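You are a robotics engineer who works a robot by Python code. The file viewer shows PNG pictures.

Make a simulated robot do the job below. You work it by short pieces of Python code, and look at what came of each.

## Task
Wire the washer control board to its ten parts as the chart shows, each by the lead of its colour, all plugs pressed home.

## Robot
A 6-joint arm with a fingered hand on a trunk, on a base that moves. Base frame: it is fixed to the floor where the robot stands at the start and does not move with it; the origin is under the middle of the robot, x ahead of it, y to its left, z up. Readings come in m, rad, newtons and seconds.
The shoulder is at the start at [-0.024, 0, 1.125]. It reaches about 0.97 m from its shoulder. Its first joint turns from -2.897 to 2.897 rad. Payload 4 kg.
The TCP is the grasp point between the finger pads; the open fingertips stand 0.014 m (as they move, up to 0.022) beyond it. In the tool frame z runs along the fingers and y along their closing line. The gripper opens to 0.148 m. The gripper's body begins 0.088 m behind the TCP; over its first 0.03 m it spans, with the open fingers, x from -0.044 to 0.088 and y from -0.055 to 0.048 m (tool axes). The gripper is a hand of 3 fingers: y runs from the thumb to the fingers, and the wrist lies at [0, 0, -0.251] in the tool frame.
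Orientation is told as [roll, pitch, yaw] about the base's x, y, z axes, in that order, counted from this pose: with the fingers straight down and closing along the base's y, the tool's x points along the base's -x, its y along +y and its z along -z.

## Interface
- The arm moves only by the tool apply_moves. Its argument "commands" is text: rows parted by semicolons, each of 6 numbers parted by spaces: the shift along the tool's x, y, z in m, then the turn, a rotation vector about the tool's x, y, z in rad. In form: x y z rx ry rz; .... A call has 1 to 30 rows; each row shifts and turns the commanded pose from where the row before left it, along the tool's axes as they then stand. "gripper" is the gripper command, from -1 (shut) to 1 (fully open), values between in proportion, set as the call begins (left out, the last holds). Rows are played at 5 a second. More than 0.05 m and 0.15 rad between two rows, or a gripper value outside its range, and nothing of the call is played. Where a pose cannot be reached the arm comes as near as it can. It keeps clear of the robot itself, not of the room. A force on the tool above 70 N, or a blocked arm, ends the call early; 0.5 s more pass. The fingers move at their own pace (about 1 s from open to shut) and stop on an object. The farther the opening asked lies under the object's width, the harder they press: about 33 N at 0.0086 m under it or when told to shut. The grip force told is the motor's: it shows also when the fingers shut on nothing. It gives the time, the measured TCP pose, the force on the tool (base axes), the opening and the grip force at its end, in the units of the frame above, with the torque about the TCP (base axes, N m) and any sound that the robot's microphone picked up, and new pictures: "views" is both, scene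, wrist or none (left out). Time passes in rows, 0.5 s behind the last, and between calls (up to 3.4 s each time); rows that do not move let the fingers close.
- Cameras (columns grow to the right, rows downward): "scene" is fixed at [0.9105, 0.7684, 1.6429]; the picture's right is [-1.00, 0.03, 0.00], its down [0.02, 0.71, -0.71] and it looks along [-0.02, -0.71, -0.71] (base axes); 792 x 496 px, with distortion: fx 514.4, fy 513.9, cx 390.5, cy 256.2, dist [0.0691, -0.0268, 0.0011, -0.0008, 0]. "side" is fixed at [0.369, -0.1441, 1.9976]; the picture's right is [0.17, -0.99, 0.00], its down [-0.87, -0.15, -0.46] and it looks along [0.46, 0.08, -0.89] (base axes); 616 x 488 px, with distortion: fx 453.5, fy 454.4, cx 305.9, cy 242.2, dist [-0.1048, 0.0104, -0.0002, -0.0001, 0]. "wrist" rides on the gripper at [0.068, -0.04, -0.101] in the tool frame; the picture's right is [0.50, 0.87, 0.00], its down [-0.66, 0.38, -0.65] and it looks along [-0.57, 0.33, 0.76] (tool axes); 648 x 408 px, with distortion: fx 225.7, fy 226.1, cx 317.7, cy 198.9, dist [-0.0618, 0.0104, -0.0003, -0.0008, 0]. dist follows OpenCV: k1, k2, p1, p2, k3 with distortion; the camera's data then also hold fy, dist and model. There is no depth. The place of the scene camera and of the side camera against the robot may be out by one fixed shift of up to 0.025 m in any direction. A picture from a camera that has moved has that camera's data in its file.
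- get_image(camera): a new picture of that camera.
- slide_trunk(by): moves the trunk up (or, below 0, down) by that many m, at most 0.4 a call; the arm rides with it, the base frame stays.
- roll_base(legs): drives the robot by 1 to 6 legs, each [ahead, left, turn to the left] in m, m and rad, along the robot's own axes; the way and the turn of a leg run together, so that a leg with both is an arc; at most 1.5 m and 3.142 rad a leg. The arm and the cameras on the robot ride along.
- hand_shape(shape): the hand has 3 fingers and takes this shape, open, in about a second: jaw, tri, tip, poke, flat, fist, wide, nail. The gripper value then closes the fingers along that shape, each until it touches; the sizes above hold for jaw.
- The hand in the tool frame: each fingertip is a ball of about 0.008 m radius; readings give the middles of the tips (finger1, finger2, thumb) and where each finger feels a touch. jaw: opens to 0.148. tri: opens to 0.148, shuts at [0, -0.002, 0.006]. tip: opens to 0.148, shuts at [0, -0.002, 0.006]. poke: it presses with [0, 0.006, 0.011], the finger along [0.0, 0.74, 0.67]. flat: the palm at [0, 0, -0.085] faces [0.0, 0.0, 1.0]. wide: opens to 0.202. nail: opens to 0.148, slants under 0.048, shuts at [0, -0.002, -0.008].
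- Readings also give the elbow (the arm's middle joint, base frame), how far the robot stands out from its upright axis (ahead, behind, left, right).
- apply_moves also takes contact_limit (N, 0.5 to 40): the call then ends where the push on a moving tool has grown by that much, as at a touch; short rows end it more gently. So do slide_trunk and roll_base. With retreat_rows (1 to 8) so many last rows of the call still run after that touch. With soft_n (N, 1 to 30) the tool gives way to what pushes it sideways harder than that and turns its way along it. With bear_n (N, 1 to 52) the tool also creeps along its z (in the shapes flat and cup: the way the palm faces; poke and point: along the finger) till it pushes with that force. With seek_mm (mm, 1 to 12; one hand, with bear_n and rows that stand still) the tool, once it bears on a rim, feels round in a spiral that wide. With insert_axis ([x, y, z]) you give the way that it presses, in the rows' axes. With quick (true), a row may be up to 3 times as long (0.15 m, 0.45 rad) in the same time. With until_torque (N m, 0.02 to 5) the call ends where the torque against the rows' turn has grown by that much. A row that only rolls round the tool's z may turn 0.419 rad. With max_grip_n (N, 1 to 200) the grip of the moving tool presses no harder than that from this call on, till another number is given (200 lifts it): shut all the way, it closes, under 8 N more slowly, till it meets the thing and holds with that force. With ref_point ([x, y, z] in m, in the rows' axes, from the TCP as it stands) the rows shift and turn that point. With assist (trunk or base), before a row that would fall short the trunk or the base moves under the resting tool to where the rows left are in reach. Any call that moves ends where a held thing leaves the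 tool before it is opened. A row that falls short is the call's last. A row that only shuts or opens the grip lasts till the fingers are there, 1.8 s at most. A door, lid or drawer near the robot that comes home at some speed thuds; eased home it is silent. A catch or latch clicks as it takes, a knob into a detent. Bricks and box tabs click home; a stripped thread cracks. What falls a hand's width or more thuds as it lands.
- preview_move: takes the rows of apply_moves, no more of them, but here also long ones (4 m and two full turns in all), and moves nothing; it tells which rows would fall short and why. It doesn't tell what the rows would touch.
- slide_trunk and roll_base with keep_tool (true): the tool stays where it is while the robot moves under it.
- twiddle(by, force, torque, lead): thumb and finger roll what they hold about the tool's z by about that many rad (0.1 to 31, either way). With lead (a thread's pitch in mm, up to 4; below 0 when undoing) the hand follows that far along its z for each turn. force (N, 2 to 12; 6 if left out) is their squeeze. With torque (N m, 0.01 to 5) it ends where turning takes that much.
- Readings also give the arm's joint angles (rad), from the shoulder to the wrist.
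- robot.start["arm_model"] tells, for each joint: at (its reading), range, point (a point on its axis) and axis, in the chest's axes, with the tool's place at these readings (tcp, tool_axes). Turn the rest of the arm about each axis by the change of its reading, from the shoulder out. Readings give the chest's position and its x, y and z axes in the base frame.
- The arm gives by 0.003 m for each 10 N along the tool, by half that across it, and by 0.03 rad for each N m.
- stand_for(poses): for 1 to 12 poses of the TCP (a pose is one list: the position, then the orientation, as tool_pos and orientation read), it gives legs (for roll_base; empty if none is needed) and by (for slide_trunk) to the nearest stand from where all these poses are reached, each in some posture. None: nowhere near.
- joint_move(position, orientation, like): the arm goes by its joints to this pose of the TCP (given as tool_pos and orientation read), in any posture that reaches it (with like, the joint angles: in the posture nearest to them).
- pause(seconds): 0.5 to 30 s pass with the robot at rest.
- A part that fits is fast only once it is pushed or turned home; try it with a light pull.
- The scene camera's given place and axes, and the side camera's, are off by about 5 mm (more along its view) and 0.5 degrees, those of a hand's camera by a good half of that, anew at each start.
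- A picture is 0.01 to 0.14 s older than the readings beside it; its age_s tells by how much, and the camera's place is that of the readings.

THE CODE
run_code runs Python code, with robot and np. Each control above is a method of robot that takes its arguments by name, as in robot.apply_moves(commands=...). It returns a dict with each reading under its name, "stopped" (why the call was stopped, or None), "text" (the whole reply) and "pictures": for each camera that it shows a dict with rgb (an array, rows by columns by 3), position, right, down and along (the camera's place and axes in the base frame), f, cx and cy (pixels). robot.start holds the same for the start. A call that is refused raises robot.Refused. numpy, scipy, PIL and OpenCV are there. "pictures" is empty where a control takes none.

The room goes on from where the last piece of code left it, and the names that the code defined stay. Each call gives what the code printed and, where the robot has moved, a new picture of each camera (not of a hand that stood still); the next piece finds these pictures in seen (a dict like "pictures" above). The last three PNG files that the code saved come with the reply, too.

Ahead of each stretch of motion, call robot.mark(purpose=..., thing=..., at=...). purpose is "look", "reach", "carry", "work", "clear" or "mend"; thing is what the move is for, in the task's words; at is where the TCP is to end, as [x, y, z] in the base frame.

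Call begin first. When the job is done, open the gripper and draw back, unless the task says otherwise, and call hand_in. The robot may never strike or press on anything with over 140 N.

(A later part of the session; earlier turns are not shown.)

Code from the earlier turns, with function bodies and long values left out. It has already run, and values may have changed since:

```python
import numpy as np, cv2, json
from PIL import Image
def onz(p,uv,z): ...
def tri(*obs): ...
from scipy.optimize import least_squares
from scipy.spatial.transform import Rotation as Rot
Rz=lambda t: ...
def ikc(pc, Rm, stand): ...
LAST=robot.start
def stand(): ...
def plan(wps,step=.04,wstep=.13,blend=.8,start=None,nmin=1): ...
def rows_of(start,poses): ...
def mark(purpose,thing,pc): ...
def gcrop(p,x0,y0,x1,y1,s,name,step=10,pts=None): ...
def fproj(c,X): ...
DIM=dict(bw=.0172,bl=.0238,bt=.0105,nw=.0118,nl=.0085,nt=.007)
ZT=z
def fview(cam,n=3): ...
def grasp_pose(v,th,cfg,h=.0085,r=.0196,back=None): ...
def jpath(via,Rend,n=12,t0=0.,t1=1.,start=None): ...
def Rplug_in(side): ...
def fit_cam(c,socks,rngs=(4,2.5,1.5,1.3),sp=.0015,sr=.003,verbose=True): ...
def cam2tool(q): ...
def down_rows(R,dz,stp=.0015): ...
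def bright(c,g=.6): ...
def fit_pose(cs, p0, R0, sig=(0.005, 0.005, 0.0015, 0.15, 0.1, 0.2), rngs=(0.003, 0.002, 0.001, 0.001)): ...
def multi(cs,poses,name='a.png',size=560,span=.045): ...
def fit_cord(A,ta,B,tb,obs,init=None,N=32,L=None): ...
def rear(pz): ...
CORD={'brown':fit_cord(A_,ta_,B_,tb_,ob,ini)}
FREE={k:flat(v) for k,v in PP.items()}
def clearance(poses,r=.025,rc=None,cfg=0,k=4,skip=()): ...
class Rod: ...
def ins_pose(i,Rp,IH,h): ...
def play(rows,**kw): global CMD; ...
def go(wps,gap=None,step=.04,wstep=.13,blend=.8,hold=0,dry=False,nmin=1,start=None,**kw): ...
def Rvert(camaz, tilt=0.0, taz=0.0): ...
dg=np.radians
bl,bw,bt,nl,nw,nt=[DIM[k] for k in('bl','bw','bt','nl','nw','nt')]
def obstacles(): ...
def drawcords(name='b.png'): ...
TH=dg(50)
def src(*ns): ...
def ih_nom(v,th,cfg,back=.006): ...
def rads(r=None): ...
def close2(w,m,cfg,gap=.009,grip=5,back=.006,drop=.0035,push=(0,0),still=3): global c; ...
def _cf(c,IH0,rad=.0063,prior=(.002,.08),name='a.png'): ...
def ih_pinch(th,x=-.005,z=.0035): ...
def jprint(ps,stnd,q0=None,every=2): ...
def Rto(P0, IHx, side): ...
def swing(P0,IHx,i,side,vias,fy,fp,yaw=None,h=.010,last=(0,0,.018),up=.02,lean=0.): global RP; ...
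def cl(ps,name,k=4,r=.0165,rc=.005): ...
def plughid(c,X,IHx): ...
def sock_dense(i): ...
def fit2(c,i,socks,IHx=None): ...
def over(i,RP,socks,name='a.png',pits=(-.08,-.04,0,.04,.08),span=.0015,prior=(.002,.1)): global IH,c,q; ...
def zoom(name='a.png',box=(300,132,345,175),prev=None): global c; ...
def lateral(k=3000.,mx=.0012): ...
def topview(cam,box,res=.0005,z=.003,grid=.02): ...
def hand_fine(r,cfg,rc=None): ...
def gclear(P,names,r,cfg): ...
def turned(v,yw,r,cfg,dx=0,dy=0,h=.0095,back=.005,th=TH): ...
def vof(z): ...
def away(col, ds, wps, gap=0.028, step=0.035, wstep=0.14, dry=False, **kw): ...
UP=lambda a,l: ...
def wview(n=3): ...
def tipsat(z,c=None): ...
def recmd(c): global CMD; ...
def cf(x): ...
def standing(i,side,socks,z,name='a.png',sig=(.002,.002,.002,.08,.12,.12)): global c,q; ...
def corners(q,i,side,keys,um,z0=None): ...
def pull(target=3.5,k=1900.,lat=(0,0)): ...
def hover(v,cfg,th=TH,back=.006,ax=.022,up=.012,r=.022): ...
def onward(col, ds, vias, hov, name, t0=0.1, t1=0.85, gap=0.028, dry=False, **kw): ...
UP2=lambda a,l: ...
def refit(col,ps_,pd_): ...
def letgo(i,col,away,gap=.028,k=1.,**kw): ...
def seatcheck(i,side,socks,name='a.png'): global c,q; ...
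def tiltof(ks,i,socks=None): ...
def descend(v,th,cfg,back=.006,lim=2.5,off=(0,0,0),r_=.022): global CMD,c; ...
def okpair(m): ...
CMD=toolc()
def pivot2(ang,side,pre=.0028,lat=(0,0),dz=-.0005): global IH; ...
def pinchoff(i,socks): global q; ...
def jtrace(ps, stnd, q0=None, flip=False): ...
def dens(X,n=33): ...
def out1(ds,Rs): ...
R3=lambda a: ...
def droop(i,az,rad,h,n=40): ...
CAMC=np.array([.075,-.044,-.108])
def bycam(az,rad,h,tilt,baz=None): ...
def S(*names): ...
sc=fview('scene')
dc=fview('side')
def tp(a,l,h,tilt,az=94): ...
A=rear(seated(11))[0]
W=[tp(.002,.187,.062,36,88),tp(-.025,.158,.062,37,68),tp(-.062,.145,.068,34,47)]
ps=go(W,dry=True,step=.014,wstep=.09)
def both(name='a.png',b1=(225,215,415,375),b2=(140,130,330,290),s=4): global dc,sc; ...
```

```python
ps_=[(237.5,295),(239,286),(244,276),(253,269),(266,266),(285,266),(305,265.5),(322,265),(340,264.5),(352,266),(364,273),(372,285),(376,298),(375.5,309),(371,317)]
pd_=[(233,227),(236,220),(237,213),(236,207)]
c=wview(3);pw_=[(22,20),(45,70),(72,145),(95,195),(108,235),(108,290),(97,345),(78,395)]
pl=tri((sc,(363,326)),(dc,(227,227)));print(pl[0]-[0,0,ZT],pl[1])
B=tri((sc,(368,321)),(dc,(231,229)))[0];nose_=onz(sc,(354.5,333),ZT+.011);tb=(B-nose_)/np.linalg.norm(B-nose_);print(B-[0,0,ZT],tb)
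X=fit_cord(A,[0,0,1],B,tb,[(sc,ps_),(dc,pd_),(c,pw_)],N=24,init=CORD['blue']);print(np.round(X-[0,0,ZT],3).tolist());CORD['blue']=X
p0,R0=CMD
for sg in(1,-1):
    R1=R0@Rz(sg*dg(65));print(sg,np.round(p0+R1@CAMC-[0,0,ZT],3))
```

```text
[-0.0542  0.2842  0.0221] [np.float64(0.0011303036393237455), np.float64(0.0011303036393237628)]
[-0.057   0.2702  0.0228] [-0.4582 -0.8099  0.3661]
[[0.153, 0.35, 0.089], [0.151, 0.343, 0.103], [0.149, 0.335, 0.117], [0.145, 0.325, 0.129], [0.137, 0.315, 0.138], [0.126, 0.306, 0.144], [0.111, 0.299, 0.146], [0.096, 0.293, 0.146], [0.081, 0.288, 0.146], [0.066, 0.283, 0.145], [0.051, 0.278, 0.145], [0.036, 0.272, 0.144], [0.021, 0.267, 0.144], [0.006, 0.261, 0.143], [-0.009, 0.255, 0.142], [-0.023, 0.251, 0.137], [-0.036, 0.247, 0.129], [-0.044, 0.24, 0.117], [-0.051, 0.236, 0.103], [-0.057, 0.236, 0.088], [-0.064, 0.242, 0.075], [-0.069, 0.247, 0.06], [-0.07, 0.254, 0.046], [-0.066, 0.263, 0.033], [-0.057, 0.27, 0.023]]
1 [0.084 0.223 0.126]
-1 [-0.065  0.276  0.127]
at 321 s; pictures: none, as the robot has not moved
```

```python
R1=R0@Rz(dg(62));R2=R0@Rz(dg(68))
W=[(p0+[-.004,.003,-.004],R0@Rz(dg(30))),(p0+[-.008,.008,0],R1),(p0+[-.016,.03,.05],R2),(p0+[-.03,.05,.135],R2)]
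ps=go(W,dry=True,step=.02,wstep=.13)
for p,R in ps: print(np.round(p-[0,0,ZT],3),'cam',np.round(p+R@CAMC-[0,0,ZT],3),clearance([(p,R)],r=.021,cfg=1,k=3))
jprint(ps,stand(),every=4)
```

```text
17 rows margin 0.25 reach 0.580 jump 0.13
[-0.023  0.161  0.062] cam [0.028 0.286 0.096] [((-11.3, 0, 39), 'cord blue'), ((17.5, 0, 0), 'sock2'), ((29.2, 0, 24), 'board')]
[-0.024  0.162  0.061] cam [0.037 0.282 0.096] [((-10.6, 0, 44), 'cord blue'), ((18.0, 0, 0), 'sock2'), ((26.9, 0, 24), 'board')]
[-0.025  0.163  0.06 ] cam [0.045 0.277 0.096] [((-12.0, 0, 44), 'cord blue'), ((18.6, 0, 0), 'sock2'), ((24.5, 0, 25), 'sock1')]
[-0.026  0.164  0.059] cam [0.052 0.271 0.098] [((-13.4, 0, 44), 'cord blue'), ((19.3, 0, 0), 'sock2'), ((21.0, 0, 26), 'sock1')]
[-0.027  0.164  0.059] cam [0.059 0.265 0.101] [((-14.5, 0, 44), 'cord blue'), ((18.1, 0, 26), 'sock1'), ((19.3, 0, 24), 'sock2')]
[-0.028  0.166  0.059] cam [0.065 0.258 0.105] [((-15.0, 0, 44), 'cord blue'), ((16.0, 0, 28), 'sock1'), ((18.7, 0, 24), 'sock2')]
[-0.029  0.167  0.06 ] cam [0.069 0.251 0.111] [((-15.4, 0, 44), 'cord blue'), ((14.1, 0, 28), 'sock1'), ((18.4, 0, 24), 'sock2')]
[-0.03   0.168  0.061] cam [0.073 0.243 0.117] [((-15.7, 0, 44), 'cord blue'), ((13.0, 0, 28), 'sock1'), ((18.2, 0, 24), 'sock2')]
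[-0.031  0.17   0.065] cam [0.074 0.237 0.126] [((-14.1, 0, 44), 'cord blue'), ((16.1, 0, 28), 'sock1'), ((21.3, 0, 24), 'sock2')]
[-0.033  0.176  0.078] cam [0.073 0.239 0.141] [((-10.3, 0, 39), 'cord blue'), ((29.0, 0, 28), 'sock1'), ((34.8, 0, 24), 'sock2')]
[-0.036  0.184  0.096] cam [0.071 0.244 0.16 ] [((-1.9, 0, 39), 'cord blue'), ((46.6, 0, 24), 'sock1'), ((47.9, 0, 8), 'cord green')]
[-0.039  0.191  0.114] cam [0.068 0.249 0.18 ] [((-6.9, 0, 34), 'cord blue'), ((47.5, 0, 8), 'cord green'), ((64.5, 0, 24), 'sock1')]
[-0.042  0.196  0.132] cam [0.065 0.254 0.198] [((-6.3, 0, 33), 'cord blue'), ((51.6, 0, 8), 'cord green'), ((83.1, 0, 24), 'sock1')]
[-0.045  0.2    0.151] cam [0.062 0.258 0.217] [((-1.9, 0, 30), 'cord blue'), ((56.4, 0, 5), 'cord green'), ((101.9, 0, 24), 'sock1')]
[-0.048  0.204  0.169] cam [0.059 0.262 0.236] [((12.1, 0, 29), 'cord blue'), ((62.6, 0, 4), 'cord green'), ((116.3, 0, 4), 'cord yellow')]
[-0.051  0.209  0.188] cam [0.056 0.267 0.254] [((27.5, 0, 28), 'cord blue'), ((72.9, 0, 4), 'cord green'), ((124.7, 0, 4), 'cord yellow')]
[-0.053  0.211  0.197] cam [0.054 0.269 0.264] [((36.1, 0, 28), 'cord blue'), ((79.1, 0, 4), 'cord green'), ((129.5, 0, 4), 'cord yellow')]
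[-0.023  0.161  0.062] [-0.39  0.72  0.    1.54 -0.53  1.28  1.63] 0.72
[-0.027  0.164  0.059] [-0.4   0.72  0.    1.55 -0.52  1.28  2.14] 0.73
[-0.031  0.17   0.065] [-0.41  0.71  0.    1.55 -0.52  1.29  2.65] 0.35
[-0.042  0.196  0.132] [-0.47  0.6   0.    1.53 -0.48  1.42  2.75] 0.25
[-0.053  0.211  0.197] [-0.51  0.51  0.    1.49 -0.46  1.55  2.72] 0.28
at 321 s; pictures: none, as the robot has not moved
```

```python
EX=ps;mark('mend','blue lead',ps[-1][0]);r=play(rows_of(CMD,ps[:9]));both()
```

```text
t 323.4 tcp [-0.0318  0.1682  0.9251] F [ 0.4 -0.5 -0.9] gap 0.0269 grip 0.2 |  | 
    off command mm [-0.8 -2.   0.1]
at 324 s; pictures: scene, wrist, side, a.png
```

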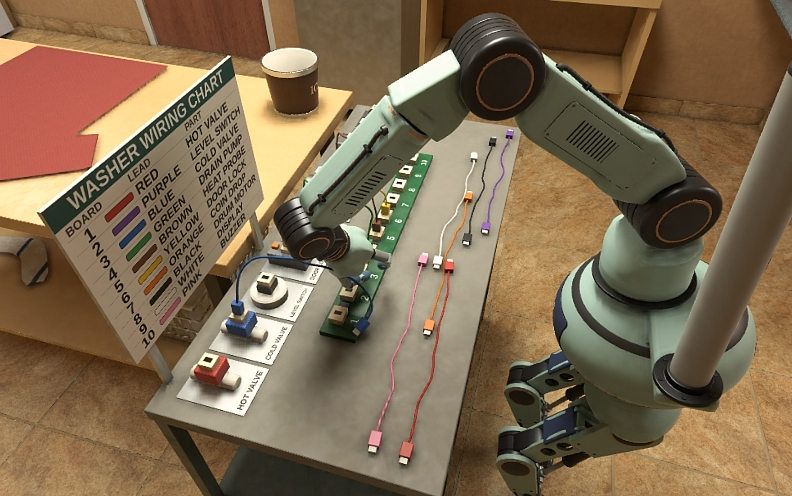

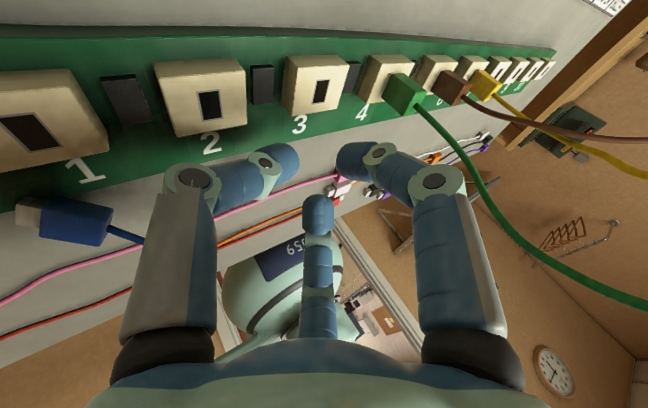

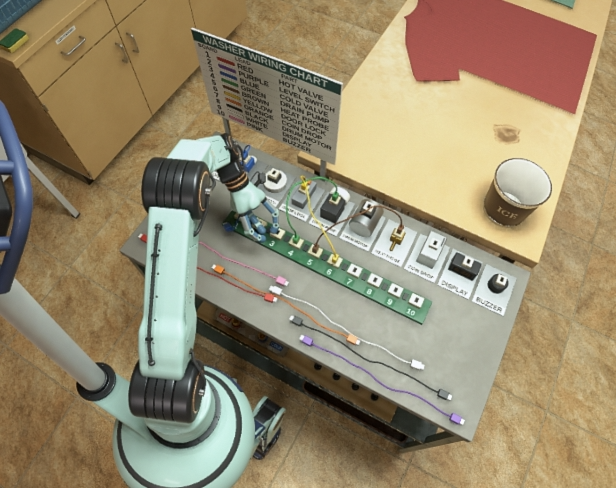

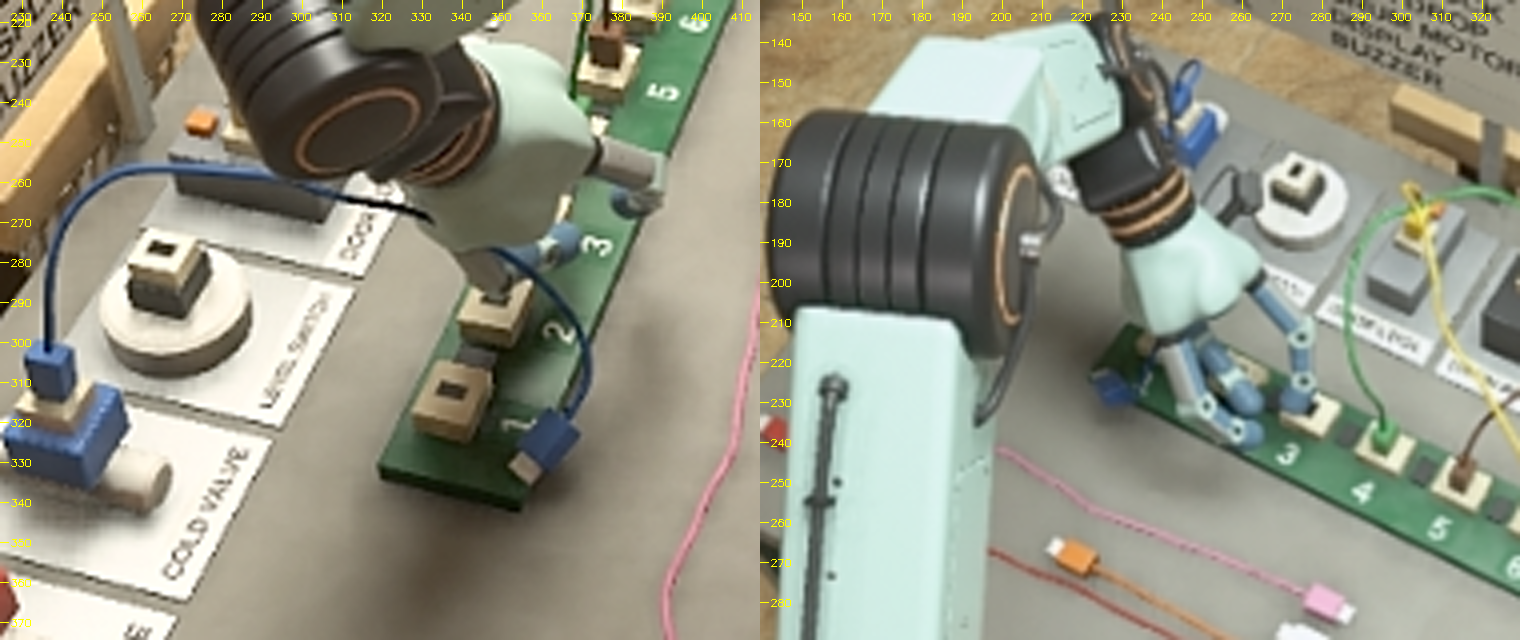

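```python
p0,R0=CMD
W=[(p0+[-.008,.016,.04],R0),(p0+[-.035,.026,.085],Rot.from_rotvec([dg(8),0,0]).as_matrix()@R0),(np.array([-.10,.205,ZT+.165]),Rvert(dg(35),dg(8),dg(60)))]
ps=go(W,dry=True,step=.022,wstep=.13)
for p,R in ps: print(np.round(p-[0,0,ZT],3),'cam',np.round(p+R@CAMC-[0,0,ZT],3),clearance([(p,R)],r=.021,cfg=1,k=2,skip=('cord blue',)))
mark('mend','blue lead',ps[-1][0]);r=play(rows_of(CMD,ps));both(b1=(225,215,435,375))
```

```text
10 rows margin 0.35 reach 0.567 jump 0.15
[-0.033  0.174  0.075] cam [0.072 0.241 0.136] [((26.2, 0, 28), 'sock1'), ((31.8, 0, 24), 'sock2')]
[-0.037  0.182  0.095] cam [0.068 0.248 0.156] [((46.5, 0, 28), 'sock1'), ((49.2, 0, 8), 'cord green')]
[-0.045  0.188  0.114] cam [0.061 0.253 0.177] [((46.9, 0, 8), 'cord green'), ((67.6, 0, 24), 'sock1')]
[-0.055  0.192  0.133] cam [0.05  0.253 0.199] [((49.8, 0, 8), 'cord green'), ((89.3, 0, 24), 'sock1')]
[-0.066  0.196  0.147] cam [0.04  0.253 0.217] [((57.1, 0, 8), 'cord green'), ((107.6, 0, 24), 'sock1')]
[-0.074  0.198  0.154] cam [0.026 0.259 0.229] [((63.6, 0, 8), 'cord green'), ((117.2, 0, 8), 'cord yellow')]
[-0.081  0.2    0.157] cam [0.012 0.263 0.238] [((69.1, 0, 8), 'cord green'), ((122.9, 0, 8), 'cord yellow')]
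[-0.089  0.202  0.16 ] cam [-0.001  0.265  0.247] [((74.9, 0, 8), 'cord green'), ((128.9, 0, 8), 'cord yellow')]
[-0.096  0.204  0.163] cam [-0.015  0.267  0.256] [((81.1, 0, 8), 'cord green'), ((135.2, 0, 8), 'cord yellow')]
[-0.1    0.205  0.165] cam [-0.022  0.268  0.261] [((84.3, 0, 8), 'cord green'), ((138.5, 0, 8), 'cord yellow')]
t 326.3 tcp [-0.1006  0.2031  1.0259] F [-0.3  0.1  1.1] gap 0.0269 grip 0.1 |  | 
    off command mm [-0.6 -1.9  1.1]
at 326 s; pictures: scene, wrist, side, a.png
```

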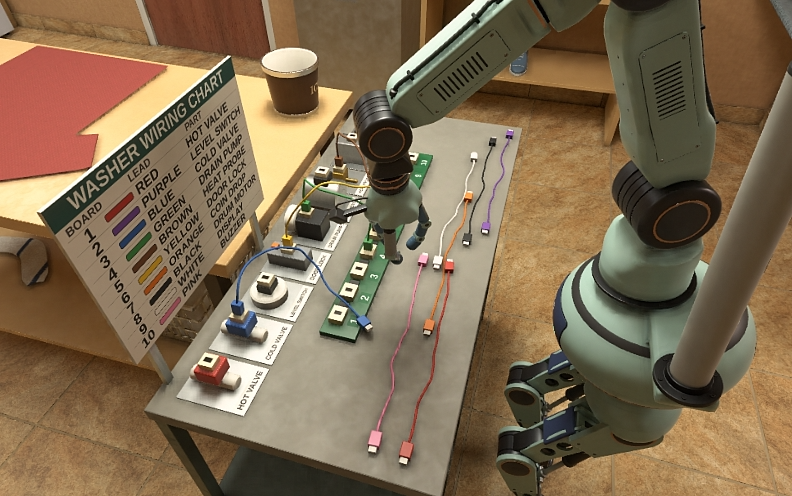

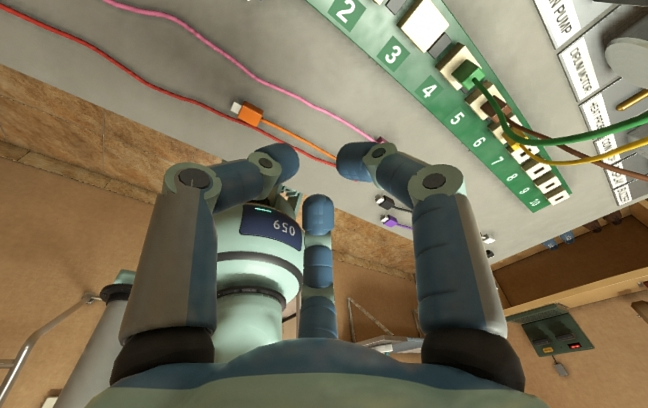

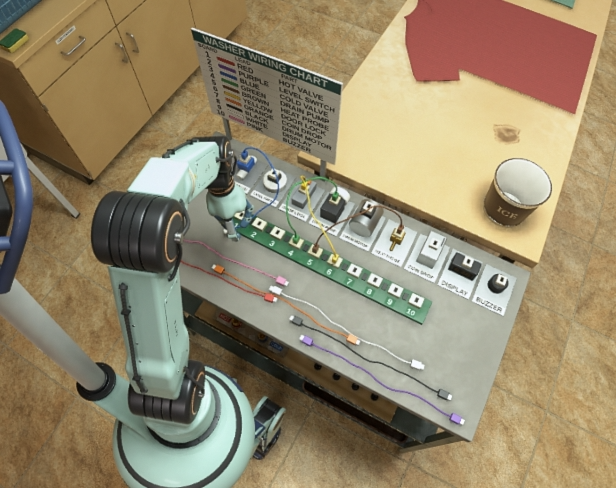

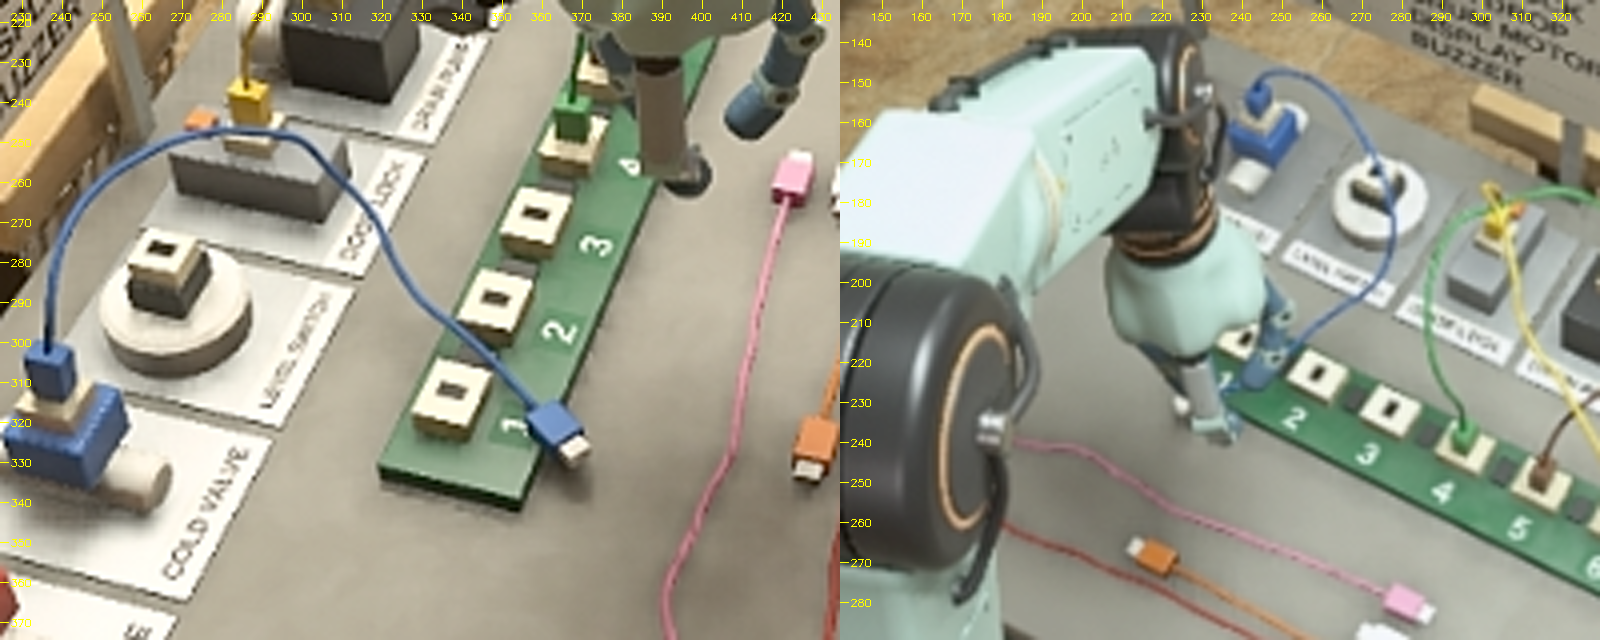

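```python
sc=fview('scene',6);dc=fview('side',6)
Image.fromarray(np.hstack([gcrop(dict(sc,rgb=bright(sc,.75)),335,295,385,345,16,None,5),gcrop(dict(dc,rgb=bright(dc,.75)),215,205,265,255,16,None,5)])).save('a.png')
O=obstacles();print({k:(np.round(np.array(v[0])-[0,0,ZT],4).tolist(),np.round(v[1],4).tolist()) for k,v in O.items() if k in('board','sock0','sock1','sock2','part12','part11','part13')},DIM)
```

```text
{'board': ([-0.012, 0.0, 0.006], [0.035, 0.31, 0.006]), 'sock0': ([0.0, 0.27, 0.0171], [0.014, 0.017, 0.008]), 'sock1': ([0.0, 0.21, 0.0171], [0.014, 0.017, 0.008]), 'sock2': ([0.0, 0.15, 0.0171], [0.014, 0.017, 0.008]), 'part11': ([0.1534, 0.35, 0.0283], [0.04, 0.018, 0.0283]), 'part12': ([0.1534, 0.25, 0.017], [0.029, 0.029, 0.017]), 'part13': ([0.1534, 0.15, 0.019], [0.042, 0.018, 0.019])} {'bw': np.float64(0.01727831717334566), 'bl': np.float64(0.023187575554289252), 'bt': np.float64(0.011922179068912986), 'nw': np.float64(0.011867297469109025), 'nl': np.float64(0.009364247126753432), 'nt': np.float64(0.006477754556230931)}
at 326 s; pictures: a.png
```

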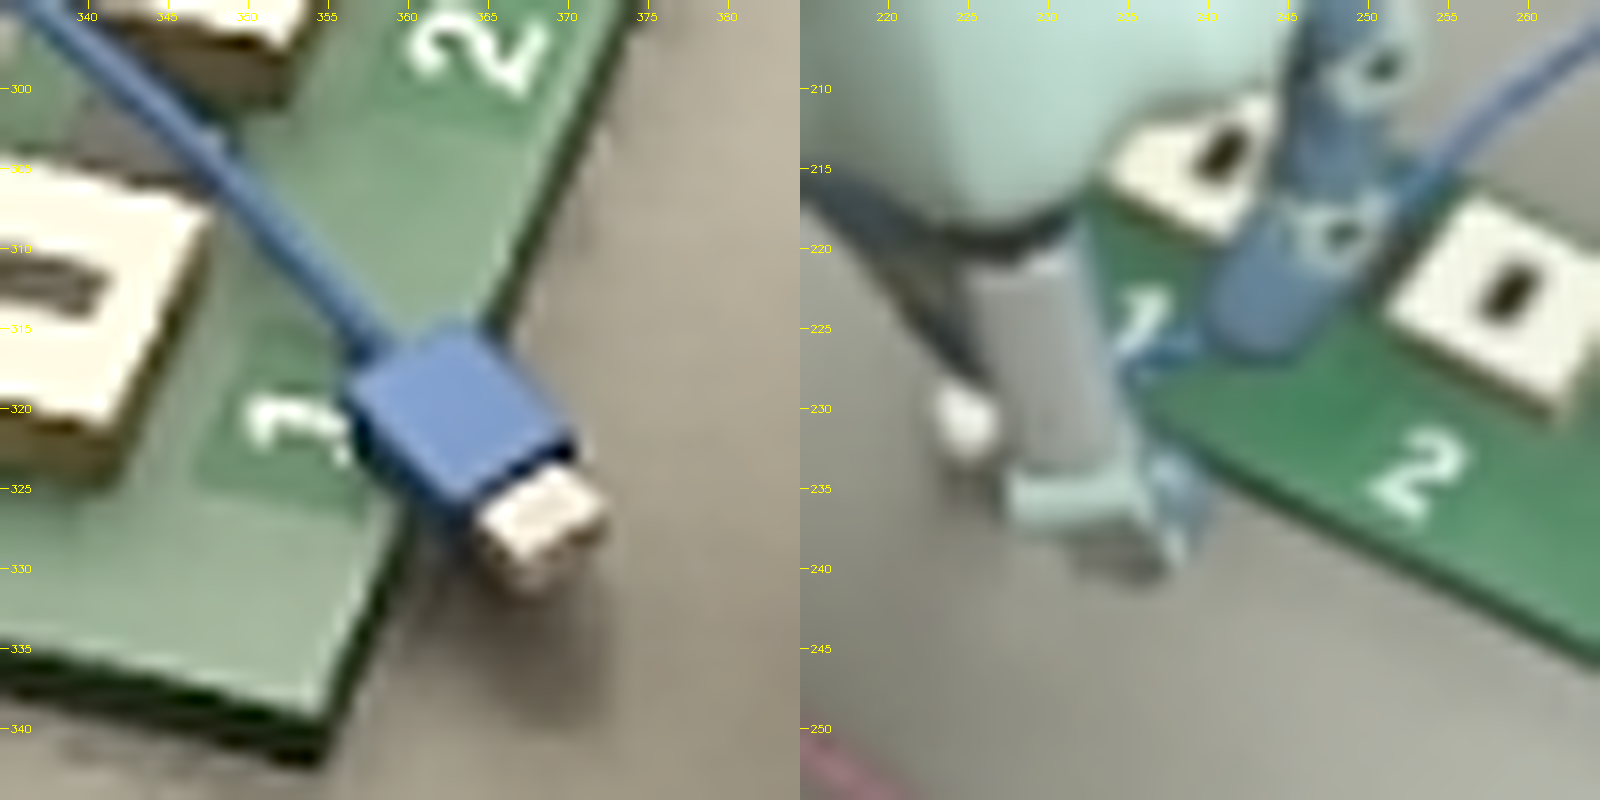

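```python
nz=tri((sc,(368.5,326.5)),(dc,(225,230.5)));print(nz[0]-[0,0,ZT],nz[1])
keys=np.array([[-1,-1,1],[-1,1,1],[1,1,1],[1,-1,1]])*np.array([bl,bw,bt])/2
um=np.array([(356.3,318.5),(364,314.5),(370.3,321.7),(363,326)])
z0=(np.array([-.055,.278,ZT+.016]),Rz(dg(145)))
P_=lambda x:(z0[0]+x[:3],z0[1]@Rot.from_rotvec(x[3:]).as_matrix())
def cf(x):
    z=P_(x);n_=z[0]+z[1]@[bl/2+nl/2,0,.0032]
    return np.r_[((fproj(sc,keys@z[1].T+z[0])-um)/.4).ravel(),(fproj(sc,n_)[0]-[368.5,326.5])/.5,(fproj(dc,n_)[0]-[225,230.5])/.8,x[3:5]/.2]
o=least_squares(cf,np.zeros(6),x_scale=[1e-3]*3+[.05]*3);zb=P_(o.x);print(np.round(o.fun,1),zb[0]-[0,0,ZT],np.degrees(o.x[3:]))
zb=fit_pose([sc],*zb,sig=(.001,.001,.001,.08,.08,.1),rngs=(.001,.001));multi([sc,dc],[zb],'a.png',500,.04)
ps_=[(237,295),(237,285),(240,272),(246,262),(256,254),(270,248),(283,246.5),(296,249),(306,255),(315,264),(322,277),(328,288),(338,297),(348,305),(355,313)]
pd_=[(245,149),(250,147),(257,149),(265,156),(272,166),(277,177),(278,188),(275,199),(268,205),(260,210),(254,215),(238,226)]
B,tb=rear(zb);t=np.linspace(0,1,25)[:,None]
ini=(1-t)**3*A+3*(1-t)**2*t*(A+[0,-.05,.12])+3*(1-t)*t*t*(B+.15*tb)+t**3*B
X=fit_cord(A,[0,0,1],B,tb,[(sc,ps_),(dc,pd_)],N=24,init=ini);print(np.round(X-[0,0,ZT],3).tolist());CORD['blue']=X;FREE['blueL']=zb;drawcords()
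```

```text
[-0.0653  0.2829  0.0223] [np.float64(0.00010880764975787003), np.float64(0.00010880764975774228)]
[-0.3  0.2 -0.1 -0.2  1.1  0.1 -0.3  0.1 -0.4 -0.2  0.1 -0.  -0.1 -0.4] [-0.0525  0.273   0.0176] [-0.8052 -4.9561 -3.3086]
pose [-0.0519  0.2732  0.0176] nose dir [-0.7943  0.6029  0.0746] psi 2.492 width dir [-0.6065 -0.7941 -0.0399] rms 0.63
[[0.153, 0.35, 0.089], [0.153, 0.343, 0.103], [0.154, 0.333, 0.116], [0.156, 0.321, 0.125], [0.156, 0.306, 0.132], [0.153, 0.291, 0.136], [0.148, 0.276, 0.137], [0.142, 0.261, 0.136], [0.135, 0.247, 0.133], [0.127, 0.234, 0.127], [0.12, 0.222, 0.12], [0.111, 0.212, 0.111], [0.102, 0.204, 0.101], [0.092, 0.199, 0.089], [0.081, 0.197, 0.077], [0.071, 0.199, 0.065], [0.061, 0.205, 0.055], [0.05, 0.213, 0.046], [0.039, 0.222, 0.038], [0.026, 0.23, 0.033], [0.012, 0.236, 0.028], [-0.002, 0.242, 0.025], [-0.016, 0.249, 0.022], [-0.03, 0.257, 0.019], [-0.043, 0.266, 0.017]]
at 326 s; pictures: a.png, b.png
```

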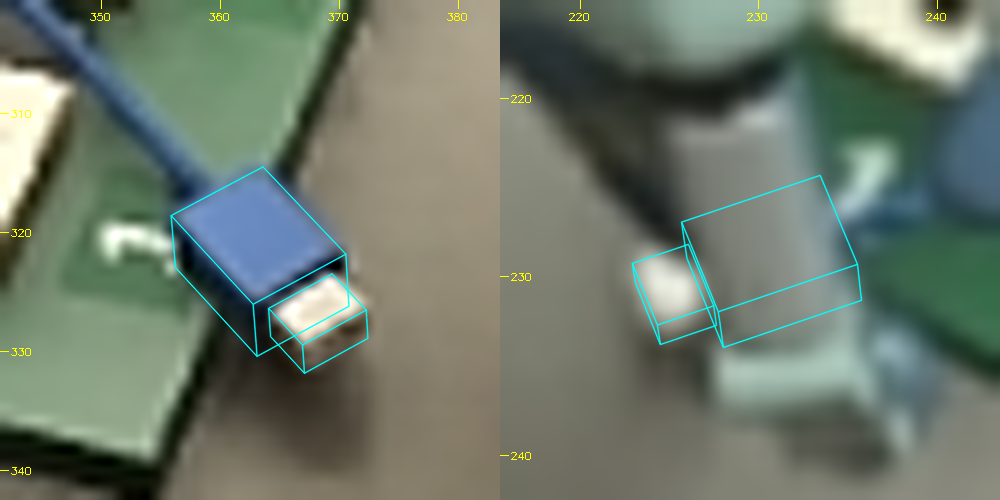

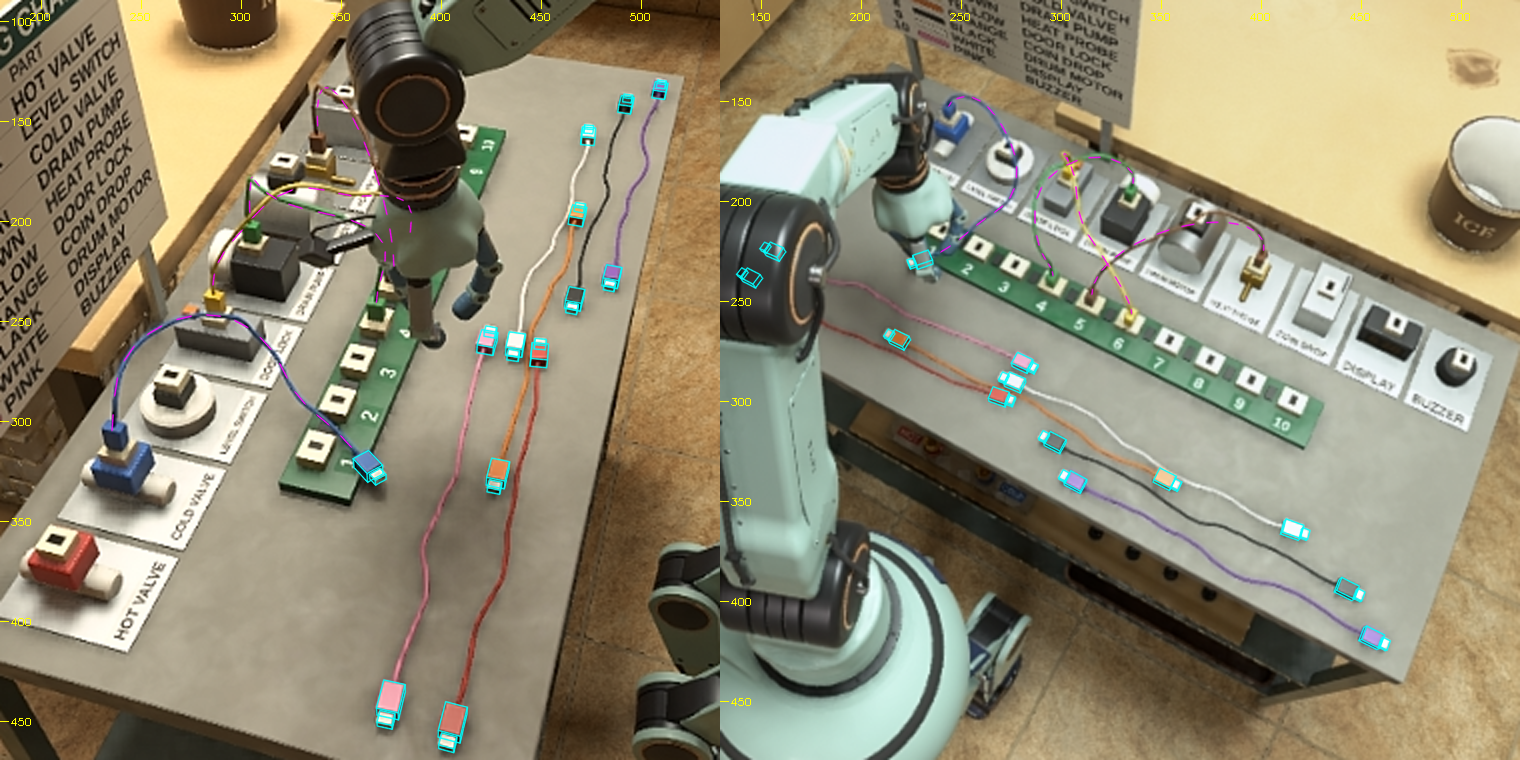

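```python
def bg(psi,th,cfg=1,h=.0205,back=.006,r=.022): return grasp_pose([zb[0][0],zb[0][1],psi],th,cfg,h=h,r=r,back=back)
for cfg in(1,):
  for psi in(143,150,157,164):
    for th in(42,46,50):
        P=bg(dg(psi),dg(th),cfg);s,d=ikc(*P,stand())
        print(cfg,psi,th,np.round(s[0],2) if s else None,clearance([P],r=.022,cfg=cfg,skip=('blueL','board'),k=4))
print(LAST['joint angles'])
```

```text
1 143 42 [-0.14  0.83  0.    1.45  0.5   1.33 -1.57] [((-7.7, 0, 16), 'sock0'), ((-2.3, 0, 47), 'cord green'), ((4.6, 0, 47), 'cord yellow'), ((10.0, 0, 24), 'cord blue')]
1 143 46 [-0.13  0.87  0.    1.4   0.52  1.4  -1.58] [((-11.4, 0, 47), 'cord green'), ((-10.5, 0, 47), 'cord yellow'), ((-8.7, 0, 16), 'sock0'), ((10.0, 0, 24), 'cord blue')]
1 143 50 [-0.11  0.91  0.    1.34  0.55  1.48 -1.59] [((-25.1, 0, 47), 'cord yellow'), ((-18.6, 0, 47), 'cord green'), ((-8.9, 0, 16), 'sock0'), ((10.0, 0, 24), 'cord blue')]
1 150 42 [-0.17  0.86  0.    1.38  0.43  1.39 -1.61] [((-4.4, 0, 16), 'sock0'), ((8.6, 0, 24), 'cord blue'), ((11.8, 0, 24), 'table'), ((14.9, 0, 47), 'cord green')]
1 150 46 [-0.15  0.9   0.    1.32  0.46  1.47 -1.62] [((-4.8, 0, 16), 'sock0'), ((2.8, 0, 47), 'cord yellow'), ((8.6, 0, 24), 'cord blue'), ((8.9, 0, 47), 'cord green')]
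1 150 50 [-0.14  0.95  0.    1.26  0.48  1.55 -1.62] [((-9.1, 0, 47), 'cord yellow'), ((-5.4, 0, 17), 'sock0'), ((4.5, 0, 47), 'cord green'), ((8.6, 0, 24), 'cord blue')]
1 157 42 [-0.2   0.89  0.    1.31  0.37  1.45 -1.65] [((0.4, 0, 16), 'sock0'), ((7.3, 0, 24), 'cord blue'), ((11.8, 0, 24), 'table'), ((12.6, 0, 32), 'sock1')]
1 157 46 [-0.18  0.94  0.    1.25  0.39  1.53 -1.66] [((-0.1, 0, 17), 'sock0'), ((7.3, 0, 24), 'cord blue'), ((9.3, 0, 32), 'sock1'), ((11.8, 0, 24), 'table')]
1 157 50 [-0.17  0.99  0.    1.18  0.41  1.62 -1.66] [((-1.0, 0, 17), 'sock0'), ((5.9, 0, 32), 'sock1'), ((7.3, 0, 24), 'cord blue'), ((9.3, 0, 47), 'cord yellow')]
1 164 42 [-0.22  0.92  0.    1.25  0.31  1.51 -1.71] [((5.1, 0, 17), 'sock0'), ((5.9, 0, 24), 'cord blue'), ((9.2, 0, 31), 'sock1'), ((11.8, 0, 24), 'table')]
1 164 46 [-0.21  0.97  0.    1.18  0.33  1.59 -1.71] [((4.3, 0, 17), 'sock0'), ((5.9, 0, 24), 'cord blue'), ((6.3, 0, 31), 'sock1'), ((11.8, 0, 24), 'table')]
1 164 50 [-0.2   1.02  0.    1.11  0.35  1.68 -1.71] [((2.8, 0, 47), 'cord blue'), ((3.5, 0, 31), 'sock1'), ((3.7, 0, 17), 'sock0'), ((11.8, 0, 24), 'table')]
[-0.36, 0.19, 0.0, 1.965, -0.166, 0.976, 1.943]
at 326 s; pictures: none, as the robot has not moved
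```

```python
vb=np.array([zb[0][0],zb[0][1],2.492])
def bg2(psi,th,r,dx,dy,h=.0205):
    P=grasp_pose([vb[0],vb[1],psi],th,1,h=h,r=r,back=0);return P[0]+Rz(vb[2])@[dx,dy,0],P[1]
for psi in(150,153,156):
    for th in(44,47):
        P=bg2(dg(psi),dg(th),.021,-.004,.0012)
        print(psi,th,clearance([P],r=.021,cfg=1,skip=('blueL','board','table'),k=4),gclear(P,['blueL'],.021,1))
sv=CORD.pop('blue')
for th in(40,44,48,52,56):
    _,IHx=ih_nom(np.array([-.1,.2,np.pi/2]),dg(th),1,back=.005)
    print(th,clearance([ins_pose(2,Rplug_in(1),IHx,-.006)],r=.0165,rc=.008,cfg=1,skip=('blueL',),k=4),ikc(*ins_pose(2,Rplug_in(1),IHx,0),stand())[0][0].round(2))
CORD['blue']=sv
S('hand_fine','fcaps','down_rows','rows_of','offset')
```

```text
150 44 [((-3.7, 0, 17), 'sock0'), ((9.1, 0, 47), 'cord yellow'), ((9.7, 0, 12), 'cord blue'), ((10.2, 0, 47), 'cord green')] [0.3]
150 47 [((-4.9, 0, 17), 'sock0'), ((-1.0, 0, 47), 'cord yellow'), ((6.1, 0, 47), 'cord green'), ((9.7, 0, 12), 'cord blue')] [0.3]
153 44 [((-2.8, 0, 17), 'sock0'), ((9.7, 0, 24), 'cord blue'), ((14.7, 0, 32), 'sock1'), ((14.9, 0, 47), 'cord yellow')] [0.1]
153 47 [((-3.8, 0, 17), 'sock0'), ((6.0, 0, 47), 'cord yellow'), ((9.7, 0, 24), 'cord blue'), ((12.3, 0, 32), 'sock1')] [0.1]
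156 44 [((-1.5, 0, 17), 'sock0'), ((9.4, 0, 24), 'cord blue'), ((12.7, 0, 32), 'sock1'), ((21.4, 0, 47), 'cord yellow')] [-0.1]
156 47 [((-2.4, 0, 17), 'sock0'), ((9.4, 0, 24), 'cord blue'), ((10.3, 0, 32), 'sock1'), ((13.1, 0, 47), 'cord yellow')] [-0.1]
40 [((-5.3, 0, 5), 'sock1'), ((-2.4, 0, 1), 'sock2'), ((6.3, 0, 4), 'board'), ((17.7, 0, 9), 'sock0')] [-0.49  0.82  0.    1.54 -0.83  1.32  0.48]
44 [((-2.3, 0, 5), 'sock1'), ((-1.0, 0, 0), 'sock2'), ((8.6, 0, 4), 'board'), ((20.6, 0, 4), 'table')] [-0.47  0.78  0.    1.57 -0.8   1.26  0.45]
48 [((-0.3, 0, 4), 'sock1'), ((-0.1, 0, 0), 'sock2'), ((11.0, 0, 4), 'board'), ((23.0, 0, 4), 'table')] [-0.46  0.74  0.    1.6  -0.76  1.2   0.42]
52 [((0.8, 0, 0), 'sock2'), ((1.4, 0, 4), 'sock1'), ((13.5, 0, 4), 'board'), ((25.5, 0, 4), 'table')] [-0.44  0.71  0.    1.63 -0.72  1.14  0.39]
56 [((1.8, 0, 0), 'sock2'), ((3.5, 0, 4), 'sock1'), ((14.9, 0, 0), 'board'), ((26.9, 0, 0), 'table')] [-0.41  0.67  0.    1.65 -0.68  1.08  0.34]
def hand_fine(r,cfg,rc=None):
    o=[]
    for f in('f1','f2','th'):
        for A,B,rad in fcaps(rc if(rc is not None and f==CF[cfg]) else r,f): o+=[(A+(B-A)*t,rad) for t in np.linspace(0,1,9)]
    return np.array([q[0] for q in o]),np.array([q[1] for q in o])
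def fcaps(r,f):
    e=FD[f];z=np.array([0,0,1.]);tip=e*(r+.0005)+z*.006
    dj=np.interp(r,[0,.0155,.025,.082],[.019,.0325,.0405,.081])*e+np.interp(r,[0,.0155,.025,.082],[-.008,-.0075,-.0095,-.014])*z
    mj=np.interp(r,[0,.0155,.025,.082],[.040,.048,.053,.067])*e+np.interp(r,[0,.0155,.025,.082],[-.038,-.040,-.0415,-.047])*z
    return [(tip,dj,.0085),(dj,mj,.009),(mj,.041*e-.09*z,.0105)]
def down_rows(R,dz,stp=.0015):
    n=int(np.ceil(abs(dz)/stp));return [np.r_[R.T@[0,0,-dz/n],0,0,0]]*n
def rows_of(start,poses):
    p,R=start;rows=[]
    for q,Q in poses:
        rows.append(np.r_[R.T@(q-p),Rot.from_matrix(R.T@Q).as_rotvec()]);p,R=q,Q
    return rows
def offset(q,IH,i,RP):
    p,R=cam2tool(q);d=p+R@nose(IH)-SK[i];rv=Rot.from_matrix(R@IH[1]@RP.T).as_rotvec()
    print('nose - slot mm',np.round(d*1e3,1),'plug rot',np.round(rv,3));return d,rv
at 326 s; pictures: none, as the robot has not moved
```

```python
for psi,th,dx in((148,36,-.001),(150,38,-.001),(150,40,0),(152,40,-.001),(150,34,-.002)):
    P=bg2(dg(psi),dg(th),.0215,dx,0);print(psi,th,dx,clearance([P],r=.0215,cfg=1,skip=('blueL','board','table'),k=3),gclear(P,['blueL'],.0215,1))
for v in([-.085,.275,dg(155)],[-.085,.28,dg(152)],[-.09,.28,dg(158)]):
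    P=grasp_pose(v,TH,1,h=.0088,r=.022,back=.006);print(v,clearance([P],r=.022,cfg=1,skip=('blueL','table','cord blue'),k=4),ikc(*P,stand())[0][0].round(2))
PG=bg2(dg(150),dg(37),.0215,-.001,0);hov=PG[0]-PG[1][:,2]*.018+[0,0,.012]
wps=jpath([np.array([-.105,.25,ZT+.14]),hov+[-.012,0,.035],hov],PG[1],t0=0,t1=.85,start=CMD)
ps=go(wps,dry=True,step=.03,wstep=.145);print(clearance(ps,r=.0215,cfg=1,k=4));jprint(ps,stand(),every=4)
```

```text
148 36 -0.001 [((0.1, 0, 16), 'sock0'), ((10.6, 0, 24), 'cord blue'), ((24.1, 0, 47), 'cord green')] [1.7]
150 38 -0.001 [((0.2, 0, 17), 'sock0'), ((10.3, 0, 24), 'cord blue'), ((23.0, 0, 32), 'sock1')] [1.6]
150 40 0 [((-0.1, 0, 17), 'sock0'), ((10.7, 0, 24), 'cord blue'), ((20.0, 0, 47), 'cord green')] [1.6]
152 40 -0.001 [((0.4, 0, 17), 'sock0'), ((10.0, 0, 24), 'cord blue'), ((19.9, 0, 32), 'sock1')] [1.5]
150 34 -0.002 [((0.6, 0, 16), 'sock0'), ((9.9, 0, 24), 'cord blue'), ((25.6, 0, 32), 'sock1')] [1.6]
[-0.085, 0.275, np.float64(2.705260340591211)] [((-5.3, 0, 16), 'board'), ((-1.5, 0, 20), 'sock0'), ((3.0, 0, 47), 'cord yellow'), ((10.3, 0, 47), 'cord green')] [-0.17  0.92  0.    1.37  0.44  1.49 -1.69]
[-0.085, 0.28, np.float64(2.652900463031381)] [((-6.3, 0, 16), 'board'), ((-0.7, 0, 20), 'sock0'), ((0.9, 0, 47), 'cord yellow'), ((5.1, 0, 47), 'cord green')] [-0.17  0.91  0.    1.39  0.48  1.46 -1.67]
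[-0.09, 0.28, np.float64(2.7576202181510405)] [((-4.4, 0, 17), 'board'), ((5.2, 0, 21), 'sock0'), ((16.2, 0, 47), 'cord yellow'), ((20.0, 0, 40), 'sock1')] [-0.2   0.93  0.    1.36  0.42  1.5  -1.7 ]
24 rows margin 0.62 reach 0.593 jump 0.16
[((17.5, 23, 24), 'blueL'), ((18.0, 23, 14), 'sock0'), ((23.9, 23, 24), 'cord blue'), ((26.2, 23, 12), 'board')]
[-0.1    0.208  0.164] [-0.36  0.21  0.    1.95 -0.15  0.99  1.87] 0.62
[-0.103  0.229  0.152] [-0.36  0.29  0.    1.87 -0.04  1.06  1.25] 0.70
[-0.104  0.25   0.139] [-0.35  0.36  0.    1.8   0.06  1.13  0.63] 0.77
[-0.088  0.257  0.123] [-0.3   0.47  0.    1.7   0.16  1.2  -0.03] 0.81
[-0.072  0.264  0.107] [-0.25  0.57  0.    1.59  0.26  1.27 -0.67] 0.74
[-0.057  0.27   0.09 ] [-0.21  0.67  0.    1.49  0.35  1.34 -1.29] 0.67
[-0.046  0.27   0.058] [-0.18  0.77  0.    1.43  0.39  1.34 -1.57] 0.66
at 326 s; pictures: none, as the robot has not moved
```

```python
print([np.round(onz(sc,u,ZT+.002)[:2],3).tolist() for u in[(411,300),(408,326),(402,338),(394,353),(391,368)]])
for v in([-.098,.308,dg(150)],[-.095,.305,dg(148)]):
    P=grasp_pose(v,TH,1,h=.0088,r=.022,back=.006);print(v,clearance([P],r=.022,cfg=1,skip=('blueL','table','cord blue'),k=4),ikc(*P,stand())[0][0].round(2))
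mark('mend','blue lead, plug',hov);r=go(wps,gap=.027,step=.03,wstep=.145,hold=2)
c=wview(4);sc=fview('scene');q=fit_cam(c,[0,1],sp=.002,sr=.005)
z=fit_pose([q,sc],*zb,sig=(.002,.002,.0015,.08,.08,.1),rngs=(.002,.001,.001));multi([dict(q,rgb=bright(q,.8)),sc],[z],'a.png',600,.045)
```

```text
[[-0.12, 0.183], [-0.131, 0.246], [-0.128, 0.276], [-0.123, 0.312], [-0.127, 0.343]]
[-0.098, 0.308, np.float64(2.6179938779914944)] [((6.3, 0, 18), 'board'), ((17.4, 0, 40), 'sock0'), ((22.9, 0, 47), 'cord green'), ((26.8, 0, 47), 'cord yellow')] [-0.21  0.89  0.    1.45  0.53  1.41 -1.64]
[-0.095, 0.305, np.float64(2.5830872929516078)] [((2.1, 0, 17), 'board'), ((14.2, 0, 47), 'cord green'), ((15.2, 0, 22), 'sock0'), ((19.3, 0, 47), 'cord yellow')] [-0.2   0.88  0.    1.46  0.54  1.4  -1.63]
26 rows margin 0.62 reach 0.593 jump 0.16
t 331.7 tcp [-0.0452  0.267   0.9188] F [ 0.8 -0.1 -0.6] gap 0.0274 grip 0.1 |  | 
    off command mm [ 0.8 -2.7  0.9]
cam fit mm [ 0.5716 -0.6239  0.2565] rot [ 0.0009 -0.0001  0.0005] n 41 rms 0.60
pose [-0.052   0.2734  0.0183] nose dir [-0.8063  0.5913  0.0167] psi 2.509 width dir [-0.5915 -0.8055 -0.0345] rms 0.55
at 332 s; pictures: scene, wrist, side, a.png
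```

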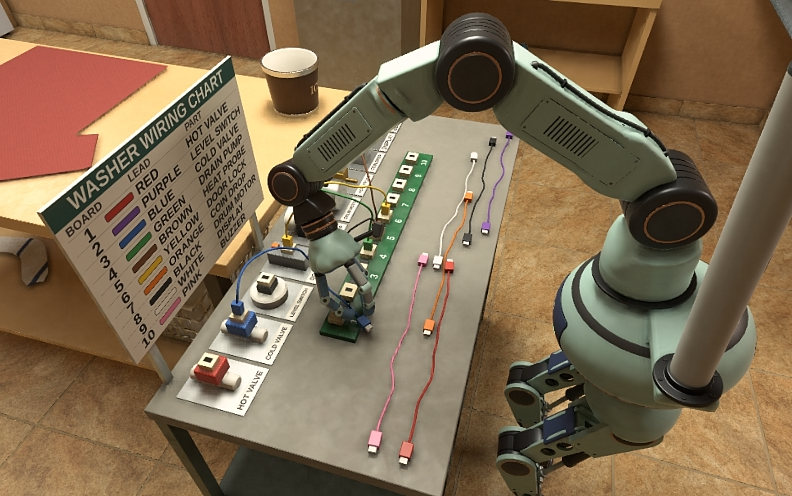

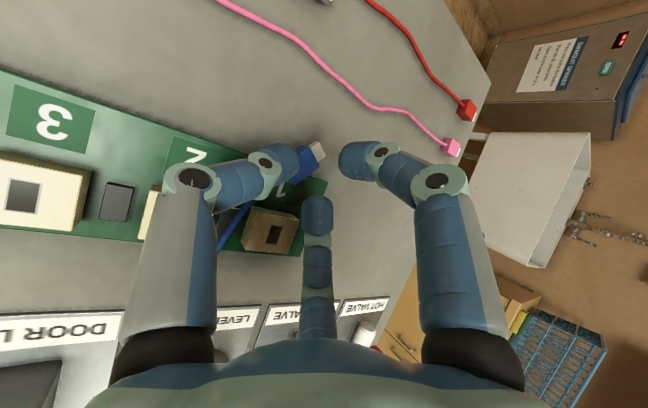

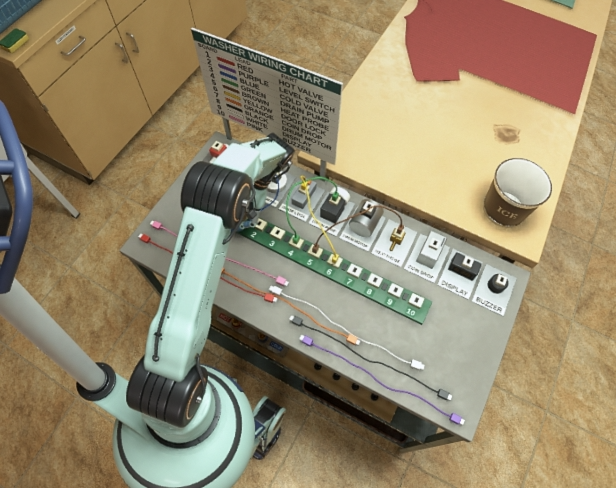

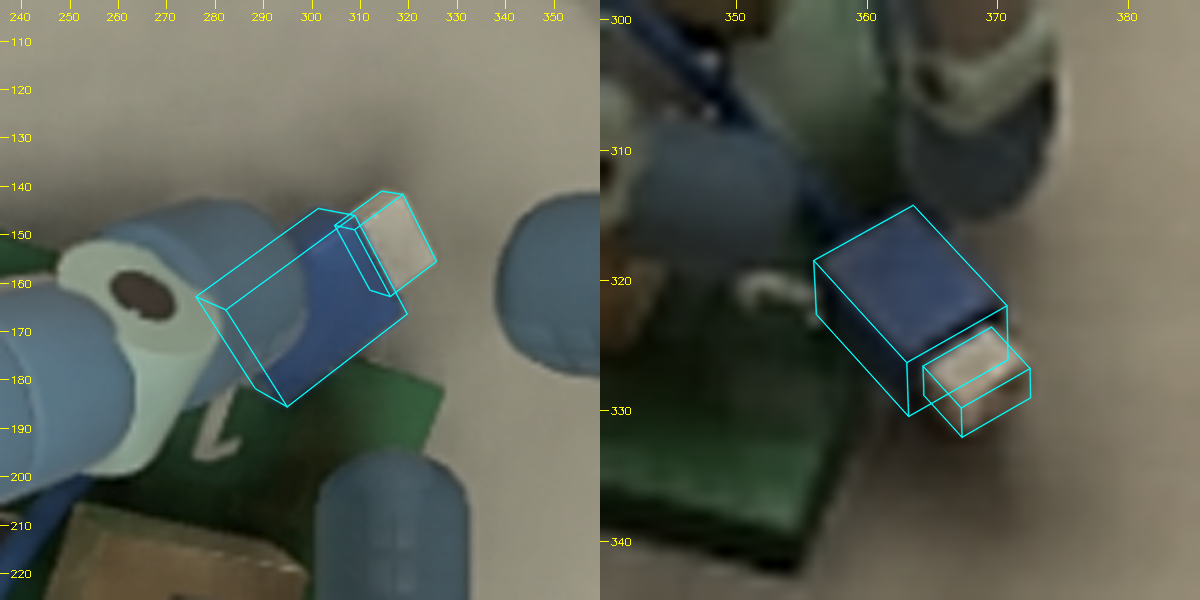

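```python
zb=z;vb=np.array([z[0][0],z[0][1],2.509]);FREE['blueL']=zb
CMD=cam2tool(q);PG=bg2(dg(149),dg(37),.0215,-.0005,.0003,h=.0215)
s0,a=plan([(PG[0]+[0,0,.010],PG[1])],step=.008,start=CMD);r=play(rows_of(s0,a)+down_rows(PG[1],.010,.0022),contact_limit=2.5)
c=wview(4);q=fit_cam(c,[0,1],sp=.002,sr=.005);z=fit_pose([q],*zb,sig=(.002,.002,.001,.05,.05,.1),rngs=(.0015,.001,.001));print(tipsat(z,q),rads());multi([dict(q,rgb=bright(q,.8)),fview('scene')],[z],'a.png',600,.045)
```

```text
t 334.0 tcp [-0.057   0.278   0.8917] F [0.7 0.  0.1] gap 0.0275 grip 0.1 |  | 
    tips [[0.019, 0.0113, 0.0061], [-0.0173, 0.0105, 0.0048], [-0.0004, -0.0205, 0.006]] touch [None, [-0.0193, 0.0057, 0.0151], None]
    off command mm [-1.   2.5 -0.8]
cam fit mm [-0.1319 -1.4245  0.3139] rot [ 0.0044 -0.003  -0.002 ] n 45 rms 0.73
pose [-0.0517  0.2728  0.0191] nose dir [-0.8019  0.5965  0.0351] psi 2.502 width dir [-0.5967 -0.8024  0.0034] rms 0.51
[[28.9, 2.2, 21.4], [4.0, -17.9, 4.2], [0.6, 17.3, 2.5]] r [22.1 20.2 20.5] touch [0, 1, 0]
at 334 s; pictures: scene, wrist, side, a.png
```

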